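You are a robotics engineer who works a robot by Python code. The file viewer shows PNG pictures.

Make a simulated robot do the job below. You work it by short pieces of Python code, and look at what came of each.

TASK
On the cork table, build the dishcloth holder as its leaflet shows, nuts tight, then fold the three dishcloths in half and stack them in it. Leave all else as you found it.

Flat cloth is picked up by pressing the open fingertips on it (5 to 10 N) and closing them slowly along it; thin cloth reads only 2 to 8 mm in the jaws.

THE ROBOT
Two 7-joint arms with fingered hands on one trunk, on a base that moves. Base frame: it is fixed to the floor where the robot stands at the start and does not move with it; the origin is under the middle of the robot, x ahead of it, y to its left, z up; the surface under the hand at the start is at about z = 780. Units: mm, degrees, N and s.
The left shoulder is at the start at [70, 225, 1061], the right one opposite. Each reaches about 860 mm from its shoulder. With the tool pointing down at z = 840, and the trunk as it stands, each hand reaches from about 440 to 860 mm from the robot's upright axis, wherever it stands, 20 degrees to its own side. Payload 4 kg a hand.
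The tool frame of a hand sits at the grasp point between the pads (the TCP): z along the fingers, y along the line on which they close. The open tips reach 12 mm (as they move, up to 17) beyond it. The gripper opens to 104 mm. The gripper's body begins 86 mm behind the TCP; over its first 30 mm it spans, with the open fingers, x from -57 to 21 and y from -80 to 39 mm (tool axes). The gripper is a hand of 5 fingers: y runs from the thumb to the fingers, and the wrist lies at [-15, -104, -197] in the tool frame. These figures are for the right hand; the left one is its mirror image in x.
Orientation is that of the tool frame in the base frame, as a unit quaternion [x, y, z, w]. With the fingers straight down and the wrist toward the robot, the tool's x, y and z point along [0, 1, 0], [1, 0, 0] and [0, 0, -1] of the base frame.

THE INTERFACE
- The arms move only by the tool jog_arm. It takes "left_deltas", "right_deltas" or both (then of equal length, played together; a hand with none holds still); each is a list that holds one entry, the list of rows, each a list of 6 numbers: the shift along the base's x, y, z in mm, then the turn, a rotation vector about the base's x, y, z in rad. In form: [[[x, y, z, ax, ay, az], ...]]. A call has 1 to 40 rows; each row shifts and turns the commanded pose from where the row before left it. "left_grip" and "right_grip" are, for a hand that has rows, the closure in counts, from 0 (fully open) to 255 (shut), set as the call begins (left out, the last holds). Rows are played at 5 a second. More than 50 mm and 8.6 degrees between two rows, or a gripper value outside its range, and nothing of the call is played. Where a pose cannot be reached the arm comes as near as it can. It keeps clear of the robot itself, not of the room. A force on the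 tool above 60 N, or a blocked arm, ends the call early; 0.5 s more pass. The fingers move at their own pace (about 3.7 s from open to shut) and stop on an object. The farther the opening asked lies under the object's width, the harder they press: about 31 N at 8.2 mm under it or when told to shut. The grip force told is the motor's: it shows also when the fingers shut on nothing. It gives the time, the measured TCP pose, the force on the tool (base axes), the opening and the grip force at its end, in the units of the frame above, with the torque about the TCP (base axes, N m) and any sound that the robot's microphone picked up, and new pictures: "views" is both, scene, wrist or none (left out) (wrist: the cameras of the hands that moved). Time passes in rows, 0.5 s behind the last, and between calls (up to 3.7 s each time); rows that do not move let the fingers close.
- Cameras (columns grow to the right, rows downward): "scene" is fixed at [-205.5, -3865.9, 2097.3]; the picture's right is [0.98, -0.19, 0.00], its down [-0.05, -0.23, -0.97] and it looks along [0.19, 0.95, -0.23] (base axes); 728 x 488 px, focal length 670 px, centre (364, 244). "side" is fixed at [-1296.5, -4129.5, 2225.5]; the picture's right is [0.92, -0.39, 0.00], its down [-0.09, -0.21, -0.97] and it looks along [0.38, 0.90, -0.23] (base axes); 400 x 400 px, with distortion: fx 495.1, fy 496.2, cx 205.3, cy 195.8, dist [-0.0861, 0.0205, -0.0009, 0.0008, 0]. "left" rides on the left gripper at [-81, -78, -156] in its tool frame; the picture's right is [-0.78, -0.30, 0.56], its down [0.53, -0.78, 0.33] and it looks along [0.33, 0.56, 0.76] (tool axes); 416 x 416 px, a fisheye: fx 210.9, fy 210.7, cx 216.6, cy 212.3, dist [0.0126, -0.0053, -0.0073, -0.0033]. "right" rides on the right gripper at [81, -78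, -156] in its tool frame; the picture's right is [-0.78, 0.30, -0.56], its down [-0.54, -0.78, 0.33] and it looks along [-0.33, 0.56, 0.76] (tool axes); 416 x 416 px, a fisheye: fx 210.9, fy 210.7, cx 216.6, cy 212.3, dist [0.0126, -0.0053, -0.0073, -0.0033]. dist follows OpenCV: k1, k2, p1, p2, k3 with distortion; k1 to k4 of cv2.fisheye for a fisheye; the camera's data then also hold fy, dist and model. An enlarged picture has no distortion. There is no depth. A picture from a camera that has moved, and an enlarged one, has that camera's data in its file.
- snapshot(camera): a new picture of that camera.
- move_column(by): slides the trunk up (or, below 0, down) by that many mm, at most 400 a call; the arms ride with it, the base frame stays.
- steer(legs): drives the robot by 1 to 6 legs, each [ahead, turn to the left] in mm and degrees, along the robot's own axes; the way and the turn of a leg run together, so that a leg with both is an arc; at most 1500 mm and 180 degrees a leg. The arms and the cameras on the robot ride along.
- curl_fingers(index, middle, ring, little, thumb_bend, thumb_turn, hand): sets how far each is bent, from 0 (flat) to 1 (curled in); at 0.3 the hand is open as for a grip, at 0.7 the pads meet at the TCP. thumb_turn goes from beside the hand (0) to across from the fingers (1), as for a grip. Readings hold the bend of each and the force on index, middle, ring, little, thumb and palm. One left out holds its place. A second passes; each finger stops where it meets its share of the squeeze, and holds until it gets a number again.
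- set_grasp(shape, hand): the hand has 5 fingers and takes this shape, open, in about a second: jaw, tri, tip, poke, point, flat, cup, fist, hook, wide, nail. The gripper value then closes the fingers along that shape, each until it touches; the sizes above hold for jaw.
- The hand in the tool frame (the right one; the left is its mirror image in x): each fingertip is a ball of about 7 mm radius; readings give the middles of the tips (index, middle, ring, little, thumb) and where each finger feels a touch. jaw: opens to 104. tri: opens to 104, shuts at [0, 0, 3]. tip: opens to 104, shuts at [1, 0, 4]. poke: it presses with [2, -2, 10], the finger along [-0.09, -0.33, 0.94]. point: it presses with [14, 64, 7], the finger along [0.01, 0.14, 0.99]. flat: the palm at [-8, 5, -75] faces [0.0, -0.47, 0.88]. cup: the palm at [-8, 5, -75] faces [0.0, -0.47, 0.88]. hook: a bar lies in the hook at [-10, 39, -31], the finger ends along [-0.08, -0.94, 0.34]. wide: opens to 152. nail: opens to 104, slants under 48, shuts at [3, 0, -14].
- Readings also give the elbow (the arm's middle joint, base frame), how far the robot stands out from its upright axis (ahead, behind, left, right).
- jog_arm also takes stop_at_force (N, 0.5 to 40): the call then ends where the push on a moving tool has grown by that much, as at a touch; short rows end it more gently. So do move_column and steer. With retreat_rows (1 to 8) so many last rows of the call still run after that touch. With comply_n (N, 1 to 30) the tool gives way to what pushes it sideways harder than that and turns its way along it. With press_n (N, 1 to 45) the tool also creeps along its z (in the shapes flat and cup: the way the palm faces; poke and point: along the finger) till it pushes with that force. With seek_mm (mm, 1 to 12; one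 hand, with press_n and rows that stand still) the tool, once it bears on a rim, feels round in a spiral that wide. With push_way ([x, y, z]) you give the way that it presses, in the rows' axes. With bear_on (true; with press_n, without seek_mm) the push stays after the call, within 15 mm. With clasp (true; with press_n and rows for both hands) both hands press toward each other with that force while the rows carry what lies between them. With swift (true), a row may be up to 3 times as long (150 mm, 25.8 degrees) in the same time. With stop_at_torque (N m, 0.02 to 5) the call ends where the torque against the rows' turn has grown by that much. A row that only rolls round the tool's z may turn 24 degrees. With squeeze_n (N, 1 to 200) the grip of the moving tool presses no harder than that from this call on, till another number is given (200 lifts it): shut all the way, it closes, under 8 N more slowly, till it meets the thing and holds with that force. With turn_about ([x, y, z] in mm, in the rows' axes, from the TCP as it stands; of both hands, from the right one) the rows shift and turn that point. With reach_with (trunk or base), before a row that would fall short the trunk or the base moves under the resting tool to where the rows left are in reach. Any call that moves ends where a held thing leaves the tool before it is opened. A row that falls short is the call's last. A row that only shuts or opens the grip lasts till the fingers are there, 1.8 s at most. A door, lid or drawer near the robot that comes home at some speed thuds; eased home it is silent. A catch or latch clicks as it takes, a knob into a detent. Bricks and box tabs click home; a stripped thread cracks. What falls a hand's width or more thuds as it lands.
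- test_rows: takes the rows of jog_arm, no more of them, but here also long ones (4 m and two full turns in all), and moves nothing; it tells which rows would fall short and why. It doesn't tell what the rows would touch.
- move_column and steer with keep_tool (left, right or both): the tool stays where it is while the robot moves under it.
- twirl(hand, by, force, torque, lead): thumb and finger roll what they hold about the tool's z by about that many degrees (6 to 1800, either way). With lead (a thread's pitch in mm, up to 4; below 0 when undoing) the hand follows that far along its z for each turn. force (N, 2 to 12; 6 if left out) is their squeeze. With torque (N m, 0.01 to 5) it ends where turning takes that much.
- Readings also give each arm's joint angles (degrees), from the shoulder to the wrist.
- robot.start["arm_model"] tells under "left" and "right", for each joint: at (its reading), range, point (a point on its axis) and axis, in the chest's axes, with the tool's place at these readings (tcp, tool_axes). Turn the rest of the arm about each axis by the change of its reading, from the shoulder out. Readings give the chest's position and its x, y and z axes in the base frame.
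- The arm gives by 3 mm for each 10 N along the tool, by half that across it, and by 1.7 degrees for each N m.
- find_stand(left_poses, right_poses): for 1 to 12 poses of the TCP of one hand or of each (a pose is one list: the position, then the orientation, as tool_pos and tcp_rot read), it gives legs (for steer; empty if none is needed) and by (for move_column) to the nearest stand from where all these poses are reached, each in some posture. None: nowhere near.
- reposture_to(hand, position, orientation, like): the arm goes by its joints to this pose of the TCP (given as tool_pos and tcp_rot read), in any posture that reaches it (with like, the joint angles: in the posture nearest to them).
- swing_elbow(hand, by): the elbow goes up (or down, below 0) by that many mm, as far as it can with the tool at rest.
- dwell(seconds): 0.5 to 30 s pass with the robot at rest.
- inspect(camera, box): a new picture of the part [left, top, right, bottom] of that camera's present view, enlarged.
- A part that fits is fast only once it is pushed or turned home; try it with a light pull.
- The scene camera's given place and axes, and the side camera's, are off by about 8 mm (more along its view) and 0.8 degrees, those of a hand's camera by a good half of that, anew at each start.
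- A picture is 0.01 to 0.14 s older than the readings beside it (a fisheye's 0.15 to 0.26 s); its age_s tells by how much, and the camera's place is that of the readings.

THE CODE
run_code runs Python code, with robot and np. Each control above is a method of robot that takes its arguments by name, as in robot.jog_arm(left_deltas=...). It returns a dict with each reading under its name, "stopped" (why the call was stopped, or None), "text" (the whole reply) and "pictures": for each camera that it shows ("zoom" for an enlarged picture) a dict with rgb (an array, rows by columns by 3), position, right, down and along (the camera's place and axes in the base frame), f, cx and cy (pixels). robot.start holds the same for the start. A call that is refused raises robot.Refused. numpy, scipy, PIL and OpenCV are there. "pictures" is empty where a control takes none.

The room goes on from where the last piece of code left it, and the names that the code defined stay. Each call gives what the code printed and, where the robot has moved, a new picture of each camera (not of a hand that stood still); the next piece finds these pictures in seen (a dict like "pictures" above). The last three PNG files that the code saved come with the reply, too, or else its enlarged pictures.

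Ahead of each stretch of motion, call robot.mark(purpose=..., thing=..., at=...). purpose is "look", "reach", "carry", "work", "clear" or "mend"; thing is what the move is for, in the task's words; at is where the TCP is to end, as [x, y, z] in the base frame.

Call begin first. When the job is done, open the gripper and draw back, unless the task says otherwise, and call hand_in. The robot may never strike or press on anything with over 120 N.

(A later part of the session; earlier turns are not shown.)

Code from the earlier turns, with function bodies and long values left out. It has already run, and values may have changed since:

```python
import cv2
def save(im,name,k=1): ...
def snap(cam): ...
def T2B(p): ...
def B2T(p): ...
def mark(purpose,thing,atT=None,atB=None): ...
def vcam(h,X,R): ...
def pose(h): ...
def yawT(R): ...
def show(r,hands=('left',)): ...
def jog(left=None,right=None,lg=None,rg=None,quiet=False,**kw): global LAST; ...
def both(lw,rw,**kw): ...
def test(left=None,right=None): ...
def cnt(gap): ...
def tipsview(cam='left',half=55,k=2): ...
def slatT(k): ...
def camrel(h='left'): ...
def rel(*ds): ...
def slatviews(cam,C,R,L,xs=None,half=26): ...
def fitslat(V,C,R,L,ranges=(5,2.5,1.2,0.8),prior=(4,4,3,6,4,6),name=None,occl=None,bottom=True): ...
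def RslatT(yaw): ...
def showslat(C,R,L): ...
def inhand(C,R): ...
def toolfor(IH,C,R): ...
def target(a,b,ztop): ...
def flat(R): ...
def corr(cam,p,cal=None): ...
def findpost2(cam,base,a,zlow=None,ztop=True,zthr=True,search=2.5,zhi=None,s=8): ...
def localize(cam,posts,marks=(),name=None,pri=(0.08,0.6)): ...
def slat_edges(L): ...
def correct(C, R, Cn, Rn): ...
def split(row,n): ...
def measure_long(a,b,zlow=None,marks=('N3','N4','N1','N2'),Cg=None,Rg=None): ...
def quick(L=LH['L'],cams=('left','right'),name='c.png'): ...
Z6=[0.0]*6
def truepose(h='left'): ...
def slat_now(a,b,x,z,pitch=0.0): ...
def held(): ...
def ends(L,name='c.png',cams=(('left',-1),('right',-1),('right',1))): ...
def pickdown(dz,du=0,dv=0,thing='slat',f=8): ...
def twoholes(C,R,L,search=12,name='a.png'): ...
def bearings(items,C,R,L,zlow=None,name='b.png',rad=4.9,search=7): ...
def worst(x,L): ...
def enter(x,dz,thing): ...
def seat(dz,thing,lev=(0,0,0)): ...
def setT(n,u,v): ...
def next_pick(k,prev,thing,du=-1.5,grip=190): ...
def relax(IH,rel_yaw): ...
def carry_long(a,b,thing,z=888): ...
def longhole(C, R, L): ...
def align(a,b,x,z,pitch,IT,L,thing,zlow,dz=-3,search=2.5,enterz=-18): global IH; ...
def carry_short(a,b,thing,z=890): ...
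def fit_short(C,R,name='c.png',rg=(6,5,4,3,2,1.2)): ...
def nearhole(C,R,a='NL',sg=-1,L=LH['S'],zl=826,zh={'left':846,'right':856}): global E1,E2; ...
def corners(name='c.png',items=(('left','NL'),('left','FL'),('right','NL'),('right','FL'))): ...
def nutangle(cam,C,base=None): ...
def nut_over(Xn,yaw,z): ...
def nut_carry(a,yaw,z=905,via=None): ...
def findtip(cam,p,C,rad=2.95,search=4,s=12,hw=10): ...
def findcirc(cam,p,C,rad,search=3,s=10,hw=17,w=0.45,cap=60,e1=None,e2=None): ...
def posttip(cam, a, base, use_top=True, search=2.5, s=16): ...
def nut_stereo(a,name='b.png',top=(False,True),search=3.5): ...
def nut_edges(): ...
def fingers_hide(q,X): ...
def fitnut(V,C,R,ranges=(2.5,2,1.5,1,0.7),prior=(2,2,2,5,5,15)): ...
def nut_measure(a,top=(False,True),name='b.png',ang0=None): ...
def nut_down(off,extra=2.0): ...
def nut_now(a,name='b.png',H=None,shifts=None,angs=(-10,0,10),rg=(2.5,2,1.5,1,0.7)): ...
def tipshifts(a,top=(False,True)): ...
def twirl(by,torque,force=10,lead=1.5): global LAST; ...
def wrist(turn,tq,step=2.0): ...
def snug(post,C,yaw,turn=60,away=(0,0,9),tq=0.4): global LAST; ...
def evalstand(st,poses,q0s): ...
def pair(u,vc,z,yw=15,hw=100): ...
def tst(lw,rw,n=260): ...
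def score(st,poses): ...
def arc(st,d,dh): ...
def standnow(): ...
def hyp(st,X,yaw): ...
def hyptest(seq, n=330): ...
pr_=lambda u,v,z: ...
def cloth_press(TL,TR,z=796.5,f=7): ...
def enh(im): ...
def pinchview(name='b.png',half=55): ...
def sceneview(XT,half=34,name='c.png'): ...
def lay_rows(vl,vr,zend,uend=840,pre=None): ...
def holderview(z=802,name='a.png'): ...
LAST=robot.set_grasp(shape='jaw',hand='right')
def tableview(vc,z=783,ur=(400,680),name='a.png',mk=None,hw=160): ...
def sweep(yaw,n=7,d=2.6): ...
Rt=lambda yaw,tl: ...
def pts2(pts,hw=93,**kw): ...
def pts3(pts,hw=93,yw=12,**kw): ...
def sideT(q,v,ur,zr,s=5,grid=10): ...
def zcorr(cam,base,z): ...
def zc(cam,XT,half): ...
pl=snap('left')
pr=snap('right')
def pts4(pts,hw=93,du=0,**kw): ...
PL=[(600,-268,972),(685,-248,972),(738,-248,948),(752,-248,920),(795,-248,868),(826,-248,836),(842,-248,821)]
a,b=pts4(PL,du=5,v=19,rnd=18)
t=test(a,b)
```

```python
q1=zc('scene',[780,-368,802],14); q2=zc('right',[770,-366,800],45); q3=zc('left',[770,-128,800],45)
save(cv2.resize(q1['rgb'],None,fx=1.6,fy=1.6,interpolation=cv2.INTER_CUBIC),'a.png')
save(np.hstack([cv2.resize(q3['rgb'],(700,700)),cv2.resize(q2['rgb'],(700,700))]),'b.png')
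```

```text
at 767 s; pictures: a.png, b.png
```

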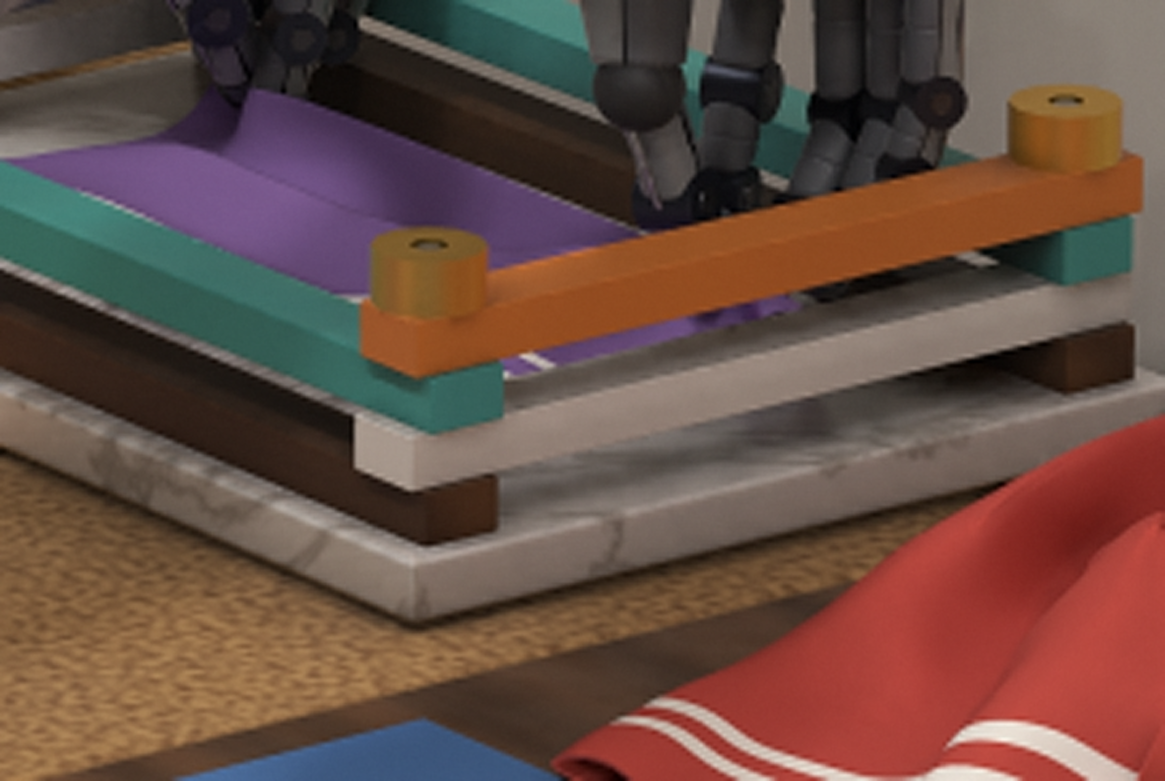

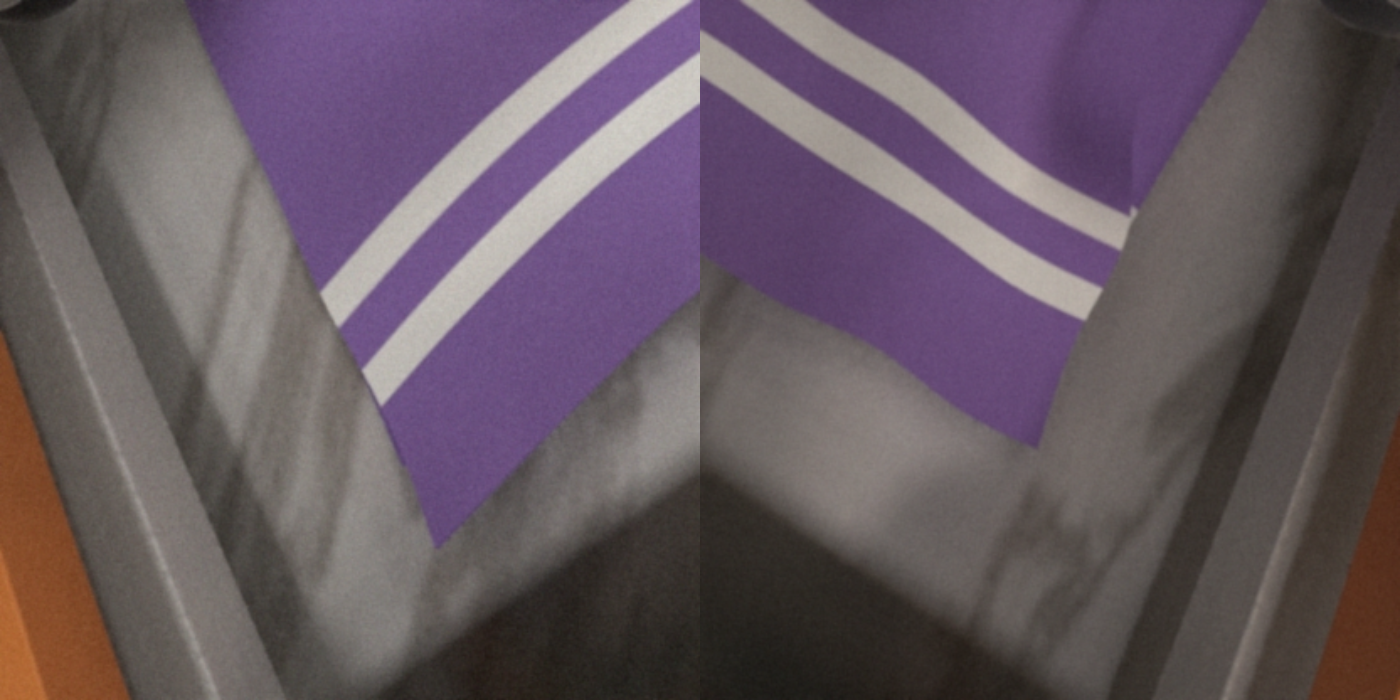

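```python
mark('clear','purple dishcloth',[790,-152,905])
r=jog(rel((-1,0,0),(-2,0,1),(-2,0,2),(-1,0,4)),rel((0,0,0),(-2,0,1),(-2,0,2),(-1,0,4)),lg=cnt(24),rg=cnt(24))
a,b=pts4([(833,-248,862),(815,-248,895),(780,-248,915)],hw=97,du=3,v=18,rnd=10)
r=jog(a,b)
```

```text
t 769.9 stopped None []
left T [ 836.7 -154.8  827.5] yaw -13.02 zax [ 0.016 -0.001 -1.   ] F [ 0.1 -0.1  0.5] gap 26.6 gf 0.0 ff [0.0, 0.0, 0.0, 0.0, 0.1, 0.0]
   tips [[-5.5, 19.0, 3.6], [11.8, 20.2, 3.7], [27.7, 20.1, 0.4], [41.8, 20.9, -12.3], [0.6, -20.2, 2.6]] q [91.0, 27.0, -98.0, 83.0, 57.0, -65.0, 68.0] elb [ 619.  168. 1062.] chestz 1058.7
right T [ 837.5 -341.8  827.1] yaw 12.75 zax [ 0.025 -0.002 -1.   ] F [-13.9  -0.6   1.3] gap 23.8 gf 0.0 ff [0.0, 9.4, 4.0, 0.1, 0.0, 0.0]
   tips [[6.0, 19.3, 4.2], [-11.0, 19.9, 4.0], [-28.6, 21.6, 0.9], [-42.6, 22.2, -12.7], [-0.6, -19.1, 2.7]] q [81.0, 22.0, -81.0, 63.0, -110.0, 55.0, -164.0] elb [ 448. -494. 1015.] chestz 1058.7
t 772.9 stopped None []
left T [ 779.  -151.1  915.4] yaw -13.02 zax [ 0.013  0.    -1.   ] F [-0.1  1.6  0.4] gap 26.6 gf 0.1 ff [0.0, 0.0, 0.0, 0.1, 0.0, 0.1]
   tips [[-5.5, 19.0, 3.6], [11.8, 20.2, 3.7], [27.7, 20.1, 0.4], [41.8, 20.9, -12.3], [-0.1, -20.3, 3.1]] q [100.0, 31.0, -94.0, 97.0, 63.0, -77.0, 72.0] elb [ 610.  191. 1110.] chestz 1059.8
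right T [ 787.7 -344.3  915.6] yaw 13.0 zax [ 0.026  0.001 -1.   ] F [ 0.1 -0.8 -0.3] gap 23.8 gf 0.0 ff [0.1, 0.0, 0.0, 0.0, 0.1, 0.1]
   tips [[6.0, 19.3, 4.2], [-10.7, 18.0, 3.3], [-27.9, 19.8, 1.2], [-42.6, 22.2, -12.7], [-0.6, -19.1, 2.7]] q [88.0, 30.0, -78.0, 80.0, -108.0, 65.0, -157.0] elb [ 419. -535. 1056.] chestz 1059.8
at 773 s; pictures: scene, right, left, side
```

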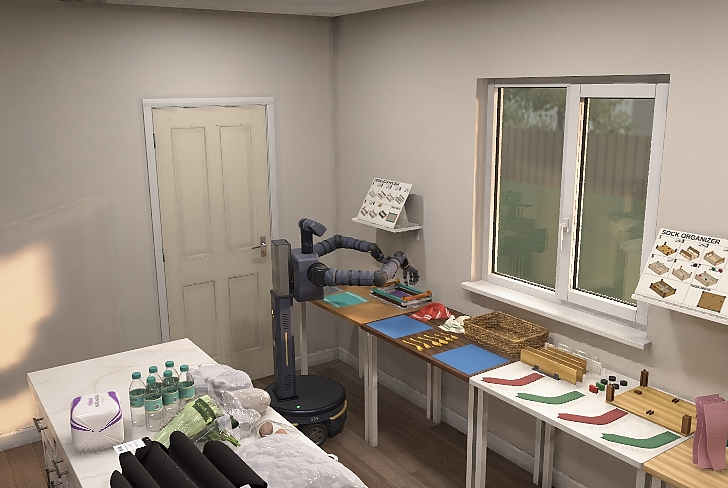

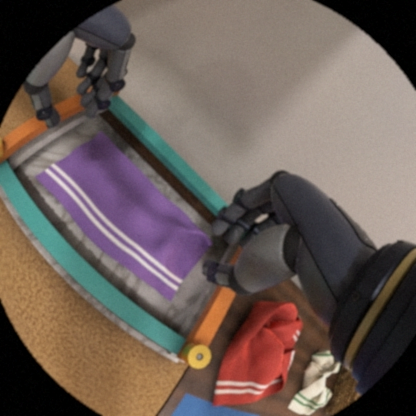

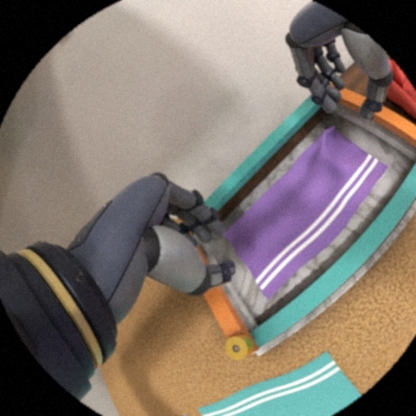

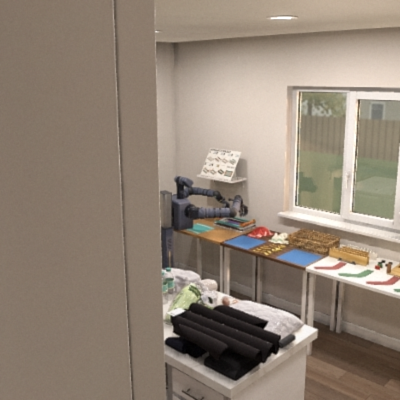

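```python
holderview(804,'a.png')
sceneview([800,-250,820],28,'c.png')
```

```text
at 773 s; pictures: a.png, c.png
```

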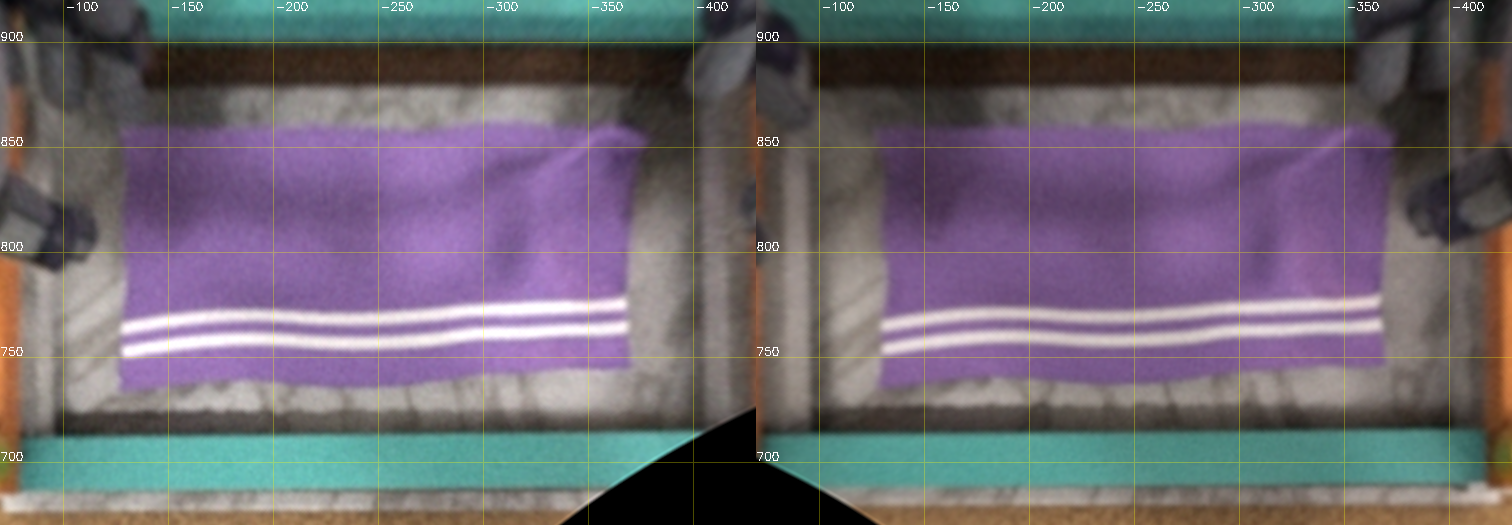

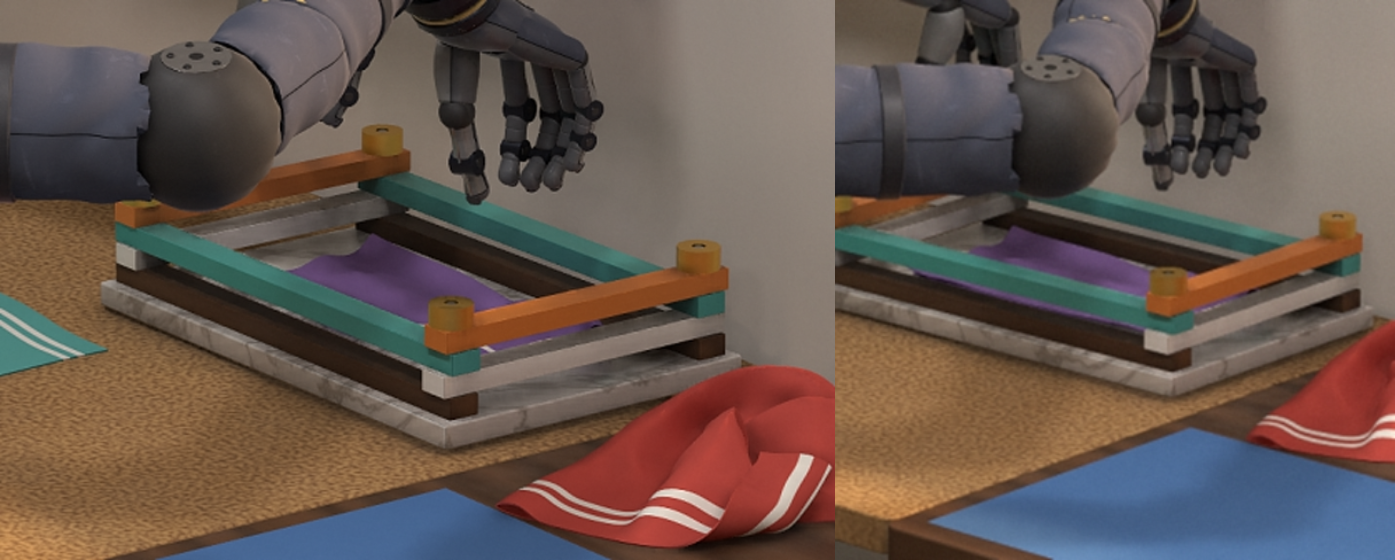

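```python
st=standnow(); print(st)
qL=np.array(LAST['left_joint angles']); qRf=np.array(LAST['right_joint angles'])
pk=lambda z,u=503.5,v=-17.5: pair(u,v,z,13,95)
res=[]
for d in (-40,-60,-80,-100,-120):
  for dh in (0,8,15,22):
    s=arc(st,d,dh)
    print(d,dh,np.round(s[:3]),np.round(score(s,pk(792)),0),np.round(score(s,pk(950,540)),0),np.round(score(s,pair(838,-248,830,13,93)),0))
```

```text
(np.float64(164.82721361430723), np.float64(-78.76452026225722), np.float64(-15.0854283261032), np.float64(-3.2000000000000455))
-40 0 [126. -68. -15.] [ 60.   0. 128. 144.] [ 22.   0. 120. 144.] [ 8.  0. 48. 70.]
-40 8 [126. -71.  -7.] [ 34.   0. 133. 144.] [  0.   0. 126. 144.] [ 0.  5. 58. 58.]
-40 15 [125. -73.  -0.] [ 11.   0. 138. 144.] [  0.   5. 131. 139.] [ 0. 11. 45. 68.]
-40 22 [125. -76.   7.] [  0.   1. 141. 143.] [  0.   8. 133. 136.] [ 0.  2. 24. 77.]
-60 0 [107. -63. -15.] [ 44.   0. 125. 144.] [  8.   0. 117. 144.] [21.  0. 44. 63.]
-60 8 [106. -67.  -7.] [ 18.   0. 130. 144.] [  0.   4. 123. 140.] [ 3.  0. 49. 51.]
-60 15 [106. -71.  -0.] [  0.   1. 135. 143.] [  0.   9. 128. 135.] [ 0.  6. 32. 61.]
-60 22 [105. -75.   7.] [  0.   4. 137. 140.] [  0.  11. 130. 133.] [12.  0. 18. 70.]
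-80 0 [ 88. -58. -15.] [ 27.   0. 122. 144.] [  0.   2. 114. 142.] [35.  0. 41. 55.]
-80 8 [ 86. -63.  -7.] [  1.   0. 127. 144.] [  0.   7. 120. 137.] [15.  0. 38. 47.]
-80 15 [ 86. -68.  -0.] [  0.   5. 132. 139.] [  0.  13. 125. 131.] [ 3.  0.  7. 53.]
-80 22 [ 86. -73.   7.] [  0.   7. 134. 137.] [  0.  14. 126. 130.] [28.  0. 16. 63.]
-100 0 [ 68. -53. -15.] [ 11.   0. 118. 144.] [  0.   5. 110. 139.] [48.  0. 38. 45.]
-100 8 [ 67. -60.  -7.] [  0.   3. 124. 141.] [  0.  11. 116. 133.] [28.  0. 20. 43.]
-100 15 [ 66. -66.  -0.] [  0.   9. 129. 135.] [  0.  17. 122. 127.] [19.  0.  7. 49.]
-100 22 [ 66. -72.   7.] [  0.  10. 130. 134.] [  0.  17. 122. 127.] [43.  0. 15. 55.]
-120 0 [ 49. -48. -15.] [  0.   1. 115. 143.] [  0.   9. 106. 135.] [62.  0. 32. 35.]
-120 8 [ 47. -56.  -7.] [  0.   7. 121. 137.] [  0.  15. 113. 129.] [41.  0.  7. 40.]
-120 15 [ 46. -63.  -0.] [  0.  13. 126. 131.] [  0.  21. 118. 123.] [36.  0.  7. 45.]
-120 22 [ 46. -70.   7.] [  0.  13. 126. 131.] [  0.  21. 117. 123.] [59.  0. 14. 51.]
at 773 s; pictures: none, as the robot has not moved
```

```python
mark('reach','teal dishcloth',[504,77,835])
r=robot.steer(legs=[[-82,15]]); LAST=r; show(r,('left','right')); print(standnow())
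lw=[(T2B([600,60,895]),Rt(-10,-1)),(T2B([506.5,77.5,838]),Rt(-14.5,-1.2))]; rw=[(T2B([600,-135,895]),Rt(16,-1)),(T2B([500.6,-112.5,838]),Rt(11.5,-1.2))]
a,b=both(lw,rw,v=30,rnd=20); t=test(a,b)
if t['text'].startswith('every') and not r['stopped']: r=jog(a,b,lg=cnt(54),rg=cnt(54))
```

```text
t 774.8 stopped None []
left T [695.4  25.1 915. ] yaw 2.32 zax [ 0.014  0.005 -1.   ] F [-0.2  0.7  0.3] gap 26.6 gf 0.0 ff [0.0, 0.0, 0.1, 0.0, 0.1, 0.0]
   tips [[-5.5, 19.0, 3.6], [11.8, 20.2, 3.7], [27.7, 20.1, 0.4], [41.8, 20.9, -12.3], [-0.1, -20.3, 3.1]] q [100.0, 31.0, -94.0, 97.0, 63.0, -77.0, 72.0] elb [ 442.  310. 1110.] chestz 1059.8
right T [ 754.3 -159.5  915. ] yaw 28.32 zax [ 0.022  0.007 -1.   ] F [ 0.5 -0.8  0.5] gap 23.8 gf 0.1 ff [0.0, 0.1, 0.1, 0.0, 0.0, 0.1]
   tips [[6.0, 19.3, 4.2], [-10.7, 18.0, 3.3], [-27.9, 19.8, 1.2], [-42.6, 22.2, -12.7], [-0.6, -19.1, 2.7]] q [88.0, 30.0, -78.0, 80.0, -108.0, 65.0, -157.0] elb [ 450. -441. 1056.] chestz 1059.8
(np.float64(83.79866141439031), np.float64(-67.72668857368099), np.float64(0.23470224258627326), np.float64(-3.2000000000000455))
every row is in reach
left fingertips at the last pose, as now bent (base frame): [[455.0, 266.0, 835.0], [454.0, 283.0, 835.0], [451.0, 300.0, 839.0], [450.0, 314.0, 851.0], [416.0, 266.0, 835.0]]
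right fingertips at the last pose, as now bent (base frame): [[516.0, 108.0, 835.0], [526.0, 94.0, 835.0], [536.0, 80.0, 838.0], [546.0, 69.0, 851.0], [488.0, 81.0, 835.0]]
t 777.7 stopped None []
left T [505.6  78.  838.5] yaw -14.4 zax [ 0.02   0.001 -1.   ] F [-0.2  0.3  0.4] gap 52.9 gf 0.0 ff [0.0, 0.0, 0.0, 0.1, 0.0, 0.0]
   tips [[-6.3, 34.4, 4.1], [11.4, 33.4, 4.8], [27.9, 34.2, -0.2], [41.5, 35.9, -12.2], [0.1, -35.5, 2.9]] q [93.0, 56.0, -100.0, 140.0, 48.0, -73.0, 77.0] elb [ 350.  423. 1068.] chestz 1059.4
right T [ 499.5 -112.3  838.6] yaw 11.41 zax [ 0.024  0.002 -1.   ] F [ 0.6 -0.6  0.1] gap 53.2 gf 0.0 ff [0.1, 0.0, 0.0, 0.1, 0.0, 0.1]
   tips [[5.6, 34.6, 4.4], [-10.7, 34.4, 3.3], [-27.8, 34.7, 0.4], [-42.6, 37.3, -12.3], [-0.3, -35.0, 3.0]] q [82.0, 33.0, -88.0, 135.0, -135.0, 93.0, -92.0] elb [ 439. -455. 1018.] chestz 1059.4
at 778 s; pictures: scene, right, left, side
```

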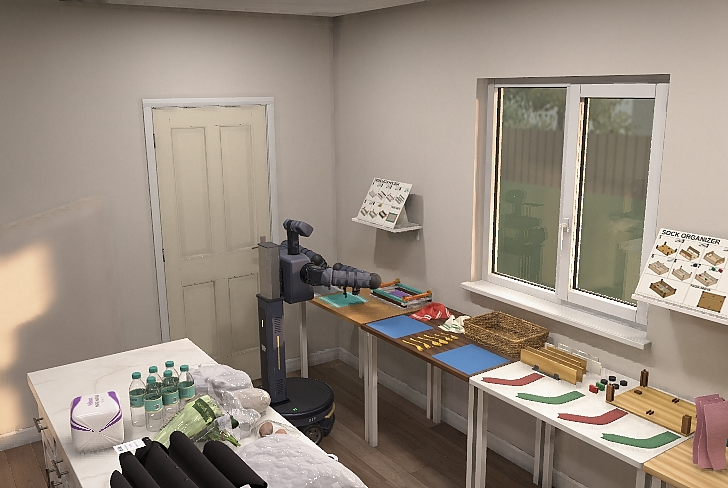

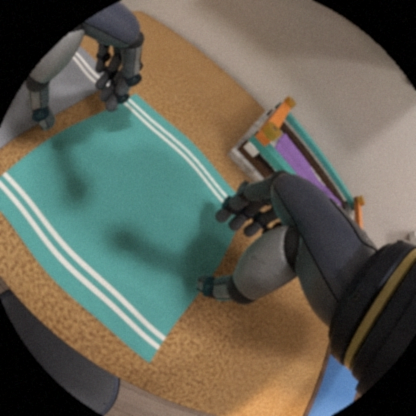

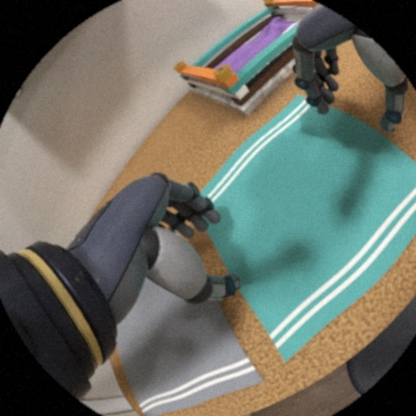

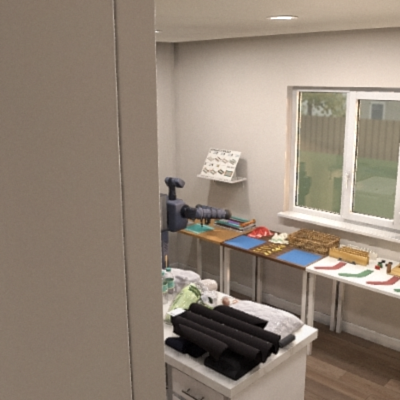

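```python
tableview(-17,782,(350,660),'a.png',mk=[B2T(pose('left')[0]),B2T(pose('right')[0])])
sceneview([500,-20,790],30,'c.png')
```

```text
at 778 s; pictures: a.png, c.png
```

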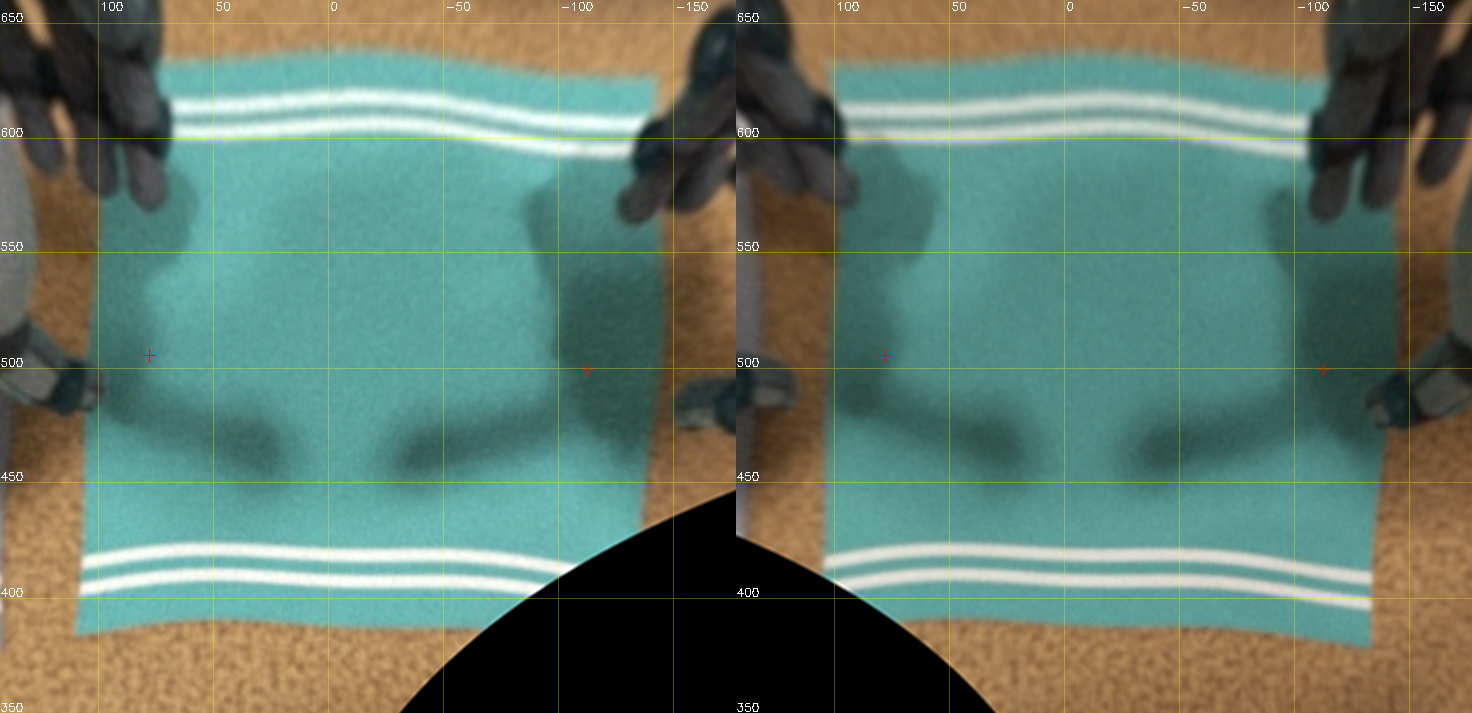

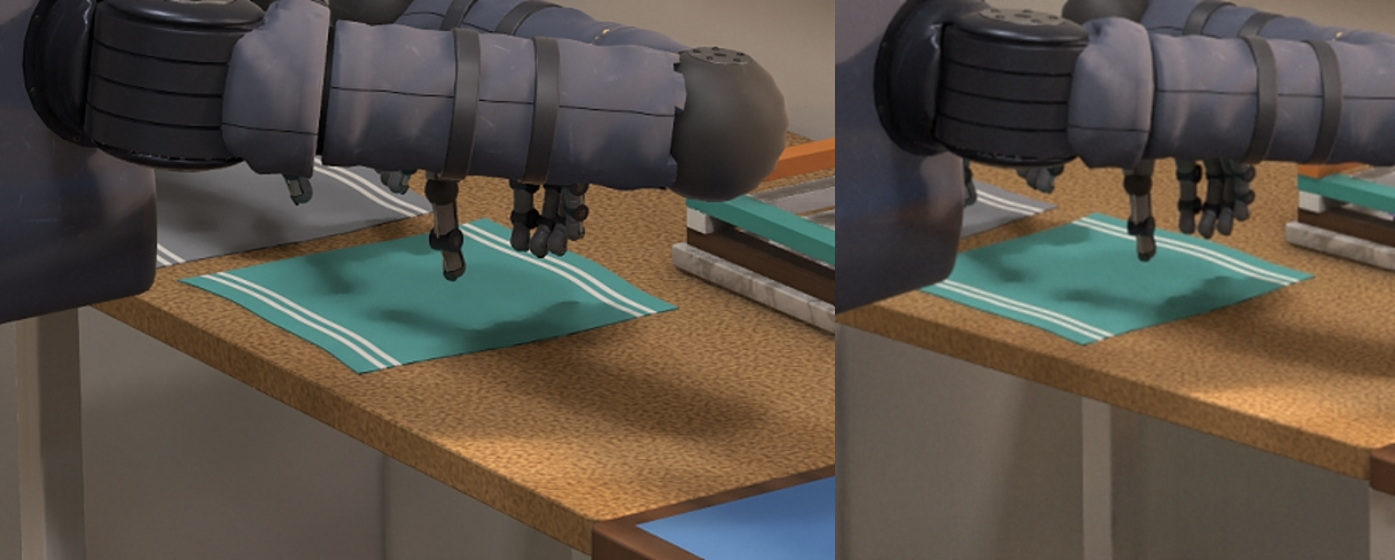

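```python
mark('reach','teal dishcloth',[511,74,793])
a,b=both([(T2B([511,74,812]),None),(T2B([511,74,797]),None)],[(T2B([503.5,-114,812]),None),(T2B([503.5,-114,797]),None)],v=13,rnd=0)
r=jog(a,b)
if not r['stopped']:
    mark('work','teal dishcloth',[511,74,793])
    r=jog([Z6]*5,[Z6]*5,press_n=8.5,squeeze_n=22)
    r=jog([Z6]*12,[Z6]*12,lg=255,rg=255,press_n=8.5,squeeze_n=22)
```

```text
t 779.3 stopped None []
left T [512.   73.9 796.3] yaw -14.24 zax [ 0.02   0.001 -1.   ] F [ 0.1 -0.1  0.4] gap 52.9 gf 0.0 ff [0.1, 0.0, 0.1, 0.0, 0.0, 0.0]
   tips [[-6.3, 34.4, 4.1], [11.4, 33.4, 4.8], [27.9, 34.2, -0.2], [41.5, 35.9, -12.2], [0.1, -35.5, 2.9]] q [87.0, 54.0, -103.0, 137.0, 40.0, -71.0, 79.0] elb [ 358.  416. 1044.] chestz 1059.3
right T [ 504.2 -113.2  796.6] yaw 11.47 zax [ 0.024 -0.001 -1.   ] F [-0.3  0.   1.1] gap 53.2 gf 0.1 ff [0.1, 0.0, 0.1, 0.0, 0.1, 0.0]
   tips [[5.6, 34.6, 4.4], [-10.7, 34.4, 3.3], [-27.8, 34.7, 0.4], [-42.6, 37.3, -12.3], [-0.3, -35.0, 3.0]] q [77.0, 34.0, -92.0, 133.0, -143.0, 89.0, -92.0] elb [ 433. -457.  995.] chestz 1059.3
t 780.7 stopped None []
left T [511.4  72.8 792.8] yaw -14.4 zax [ 0.015  0.001 -1.   ] F [0.1 0.9 9.1] gap 53.8 gf 0.0 ff [0.0, 0.0, 0.0, 0.0, 0.1, 0.1]
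   tips [[-6.3, 34.4, 4.1], [11.4, 33.4, 4.8], [27.9, 34.2, -0.2], [41.5, 35.9, -12.2], [-0.2, -33.3, 2.8]] q [86.0, 54.0, -103.0, 137.0, 39.0, -70.0, 79.0] elb [ 360.  414. 1041.] chestz 1059.4
right T [ 503.6 -113.5  792.6] yaw 11.46 zax [ 0.018 -0.    -1.   ] F [ 0.8 -0.1  6.9] gap 53.5 gf 0.1 ff [0.0, 0.1, 0.0, 0.1, 0.0, 0.0]
   tips [[5.6, 34.6, 4.4], [-10.7, 34.4, 3.3], [-27.8, 34.7, 0.4], [-42.6, 37.3, -12.3], [-0.3, -35.0, 3.0]] q [77.0, 34.0, -93.0, 132.0, -143.0, 89.0, -92.0] elb [ 432. -458.  993.] chestz 1059.4
t 784.0 stopped stopped in row 1 (left hand): the held thing left the tool; the commanded pose is now the measured one []
left T [511.4  73.6 792.2] yaw -14.4 zax [ 0.021 -0.001 -1.   ] F [-0.7  0.1  6.3] gap 0.0 gf 0.1 ff [0.0, 0.1, 0.0, 0.0, 0.0, 0.1]
   tips [[-6.3, 2.3, 4.8], [11.0, -1.7, 2.9], [27.8, -0.1, -0.1], [43.7, 1.1, -12.2], [0.7, -8.0, 2.7]] q [86.0, 54.0, -103.0, 137.0, 39.0, -70.0, 79.0] elb [ 358.  416. 1040.] chestz 1059.3
right T [ 503.  -113.4  792.7] yaw 11.46 zax [ 0.015 -0.003 -1.   ] F [0.2 0.9 0.3] gap 0.8 gf 22.4 ff [0.0, 0.0, 0.1, 0.0, 0.0, 0.0]
   tips [[4.5, -2.0, 2.5], [-11.4, -2.8, 1.2], [-28.1, -0.6, 0.1], [-41.9, 1.5, -12.0], [-0.3, -10.5, -0.5]] q [77.0, 34.0, -93.0, 133.0, -143.0, 89.0, -92.0] elb [ 433. -457.  993.] chestz 1059.3
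at 784 s; pictures: scene, right, left, side
```

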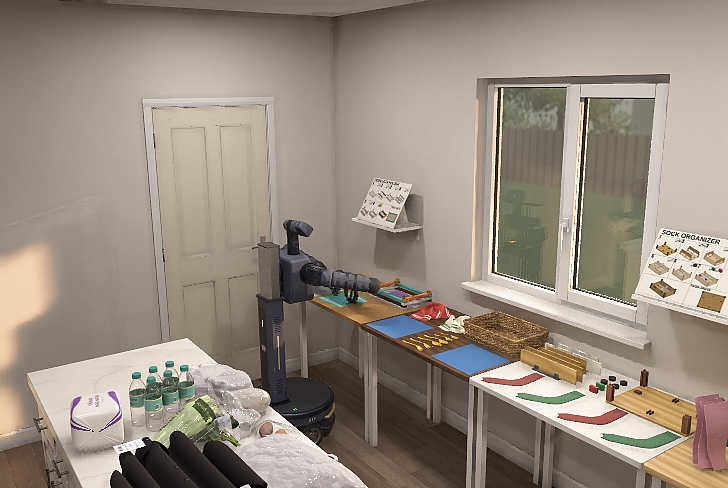

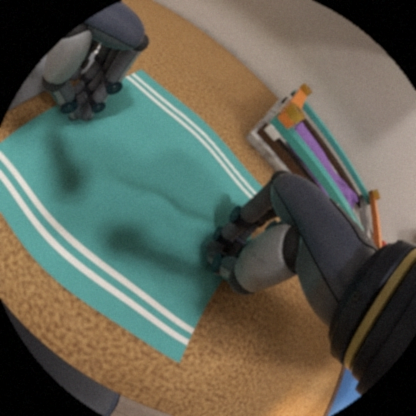

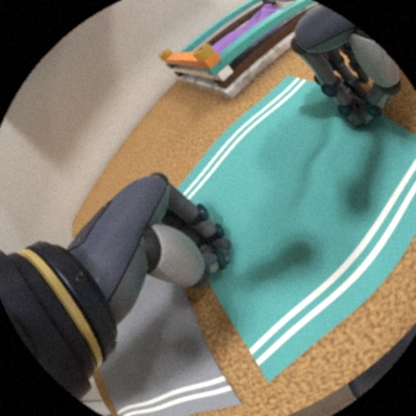

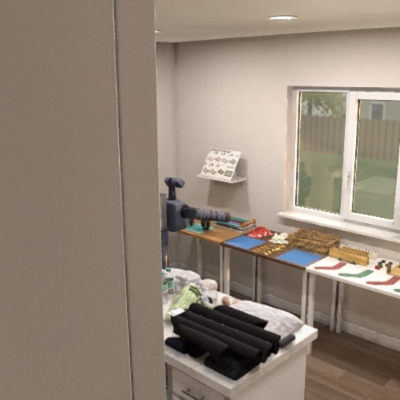

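```python
tableview(-17,782,(380,650),'a.png')
pinchview('b.png',45)
```

```text
at 784 s; pictures: a.png, b.png
```

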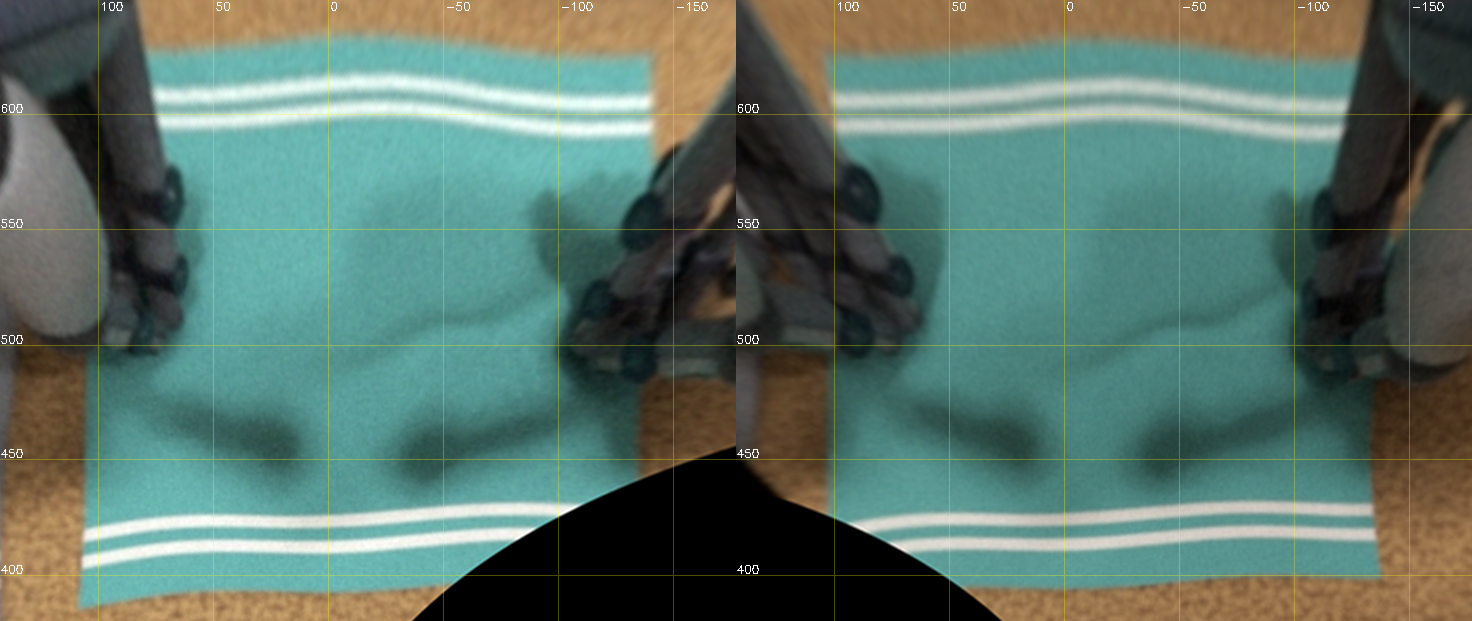

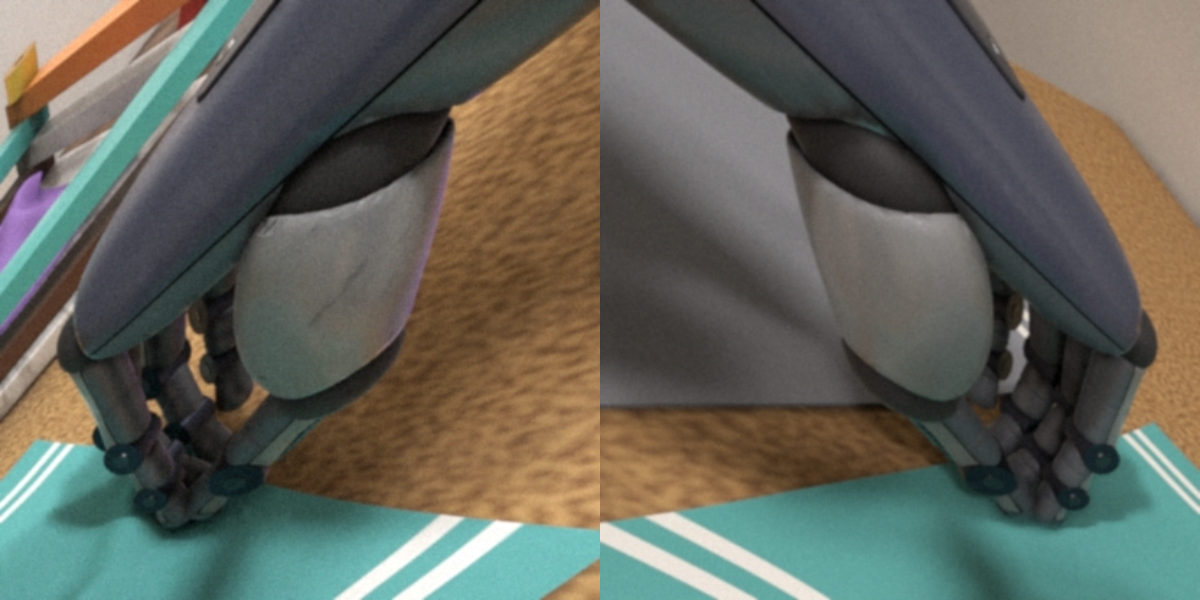

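```python
mark('mend','teal dishcloth',[511,74,815])
rows=rel((0,0,6),(0,0,8),(0,0,7),(0,0,4))+[Z6]*4
r=jog(rows,rows,lg=cnt(54),rg=cnt(54))
```

```text
t 785.8 stopped None []
left T [511.6  74.  814.4] yaw -14.4 zax [ 0.02   0.001 -1.   ] F [-0.4  0.2  0.2] gap 53.2 gf 0.0 ff [0.1, 0.0, 0.0, 0.0, 0.1, 0.1]
   tips [[-6.0, 34.1, 4.0], [10.8, 34.0, 3.8], [26.6, 34.0, -0.7], [43.3, 36.5, -12.3], [-0.6, -35.1, 3.0]] q [89.0, 55.0, -100.0, 138.0, 43.0, -72.0, 78.0] elb [ 357.  418. 1051.] chestz 1059.3
right T [ 503.4 -113.6  817.1] yaw 11.46 zax [ 0.016 -0.    -1.   ] F [0.7 0.9 0.4] gap 53.8 gf 0.2 ff [0.0, 0.0, 0.1, 0.1, 0.0, 0.1]
   tips [[6.0, 34.2, 3.9], [-11.2, 33.8, 4.8], [-28.4, 34.3, 1.2], [-42.1, 36.5, -11.8], [0.0, -34.7, 3.3]] q [79.0, 34.0, -90.0, 134.0, -138.0, 91.0, -92.0] elb [ 436. -458. 1007.] chestz 1059.3
at 786 s; pictures: scene, right, left, side
```

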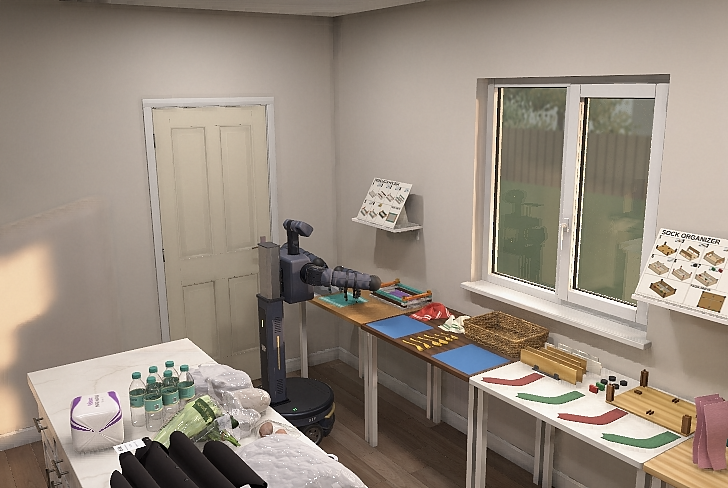

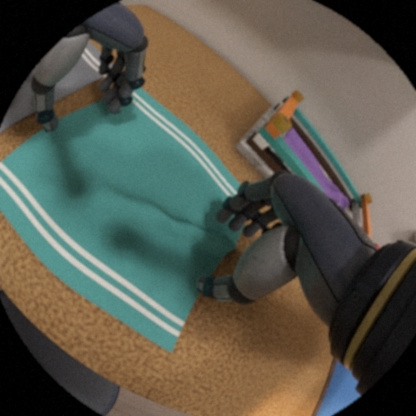

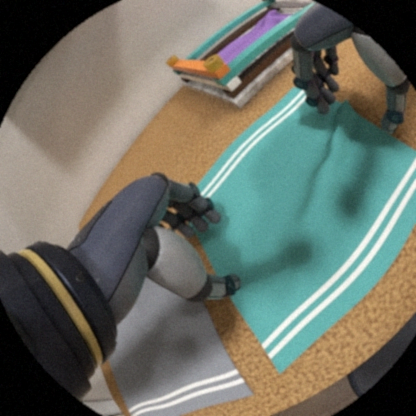

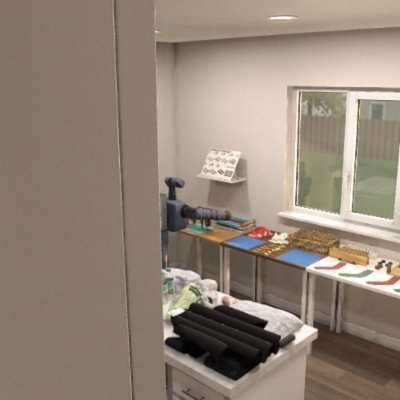

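```python
tableview(-17,782,(380,650),'a.png')
pinchview('b.png',60)
sceneview([505,-20,790],24,'c.png')
```

```text
at 786 s; pictures: a.png, b.png, c.png
```

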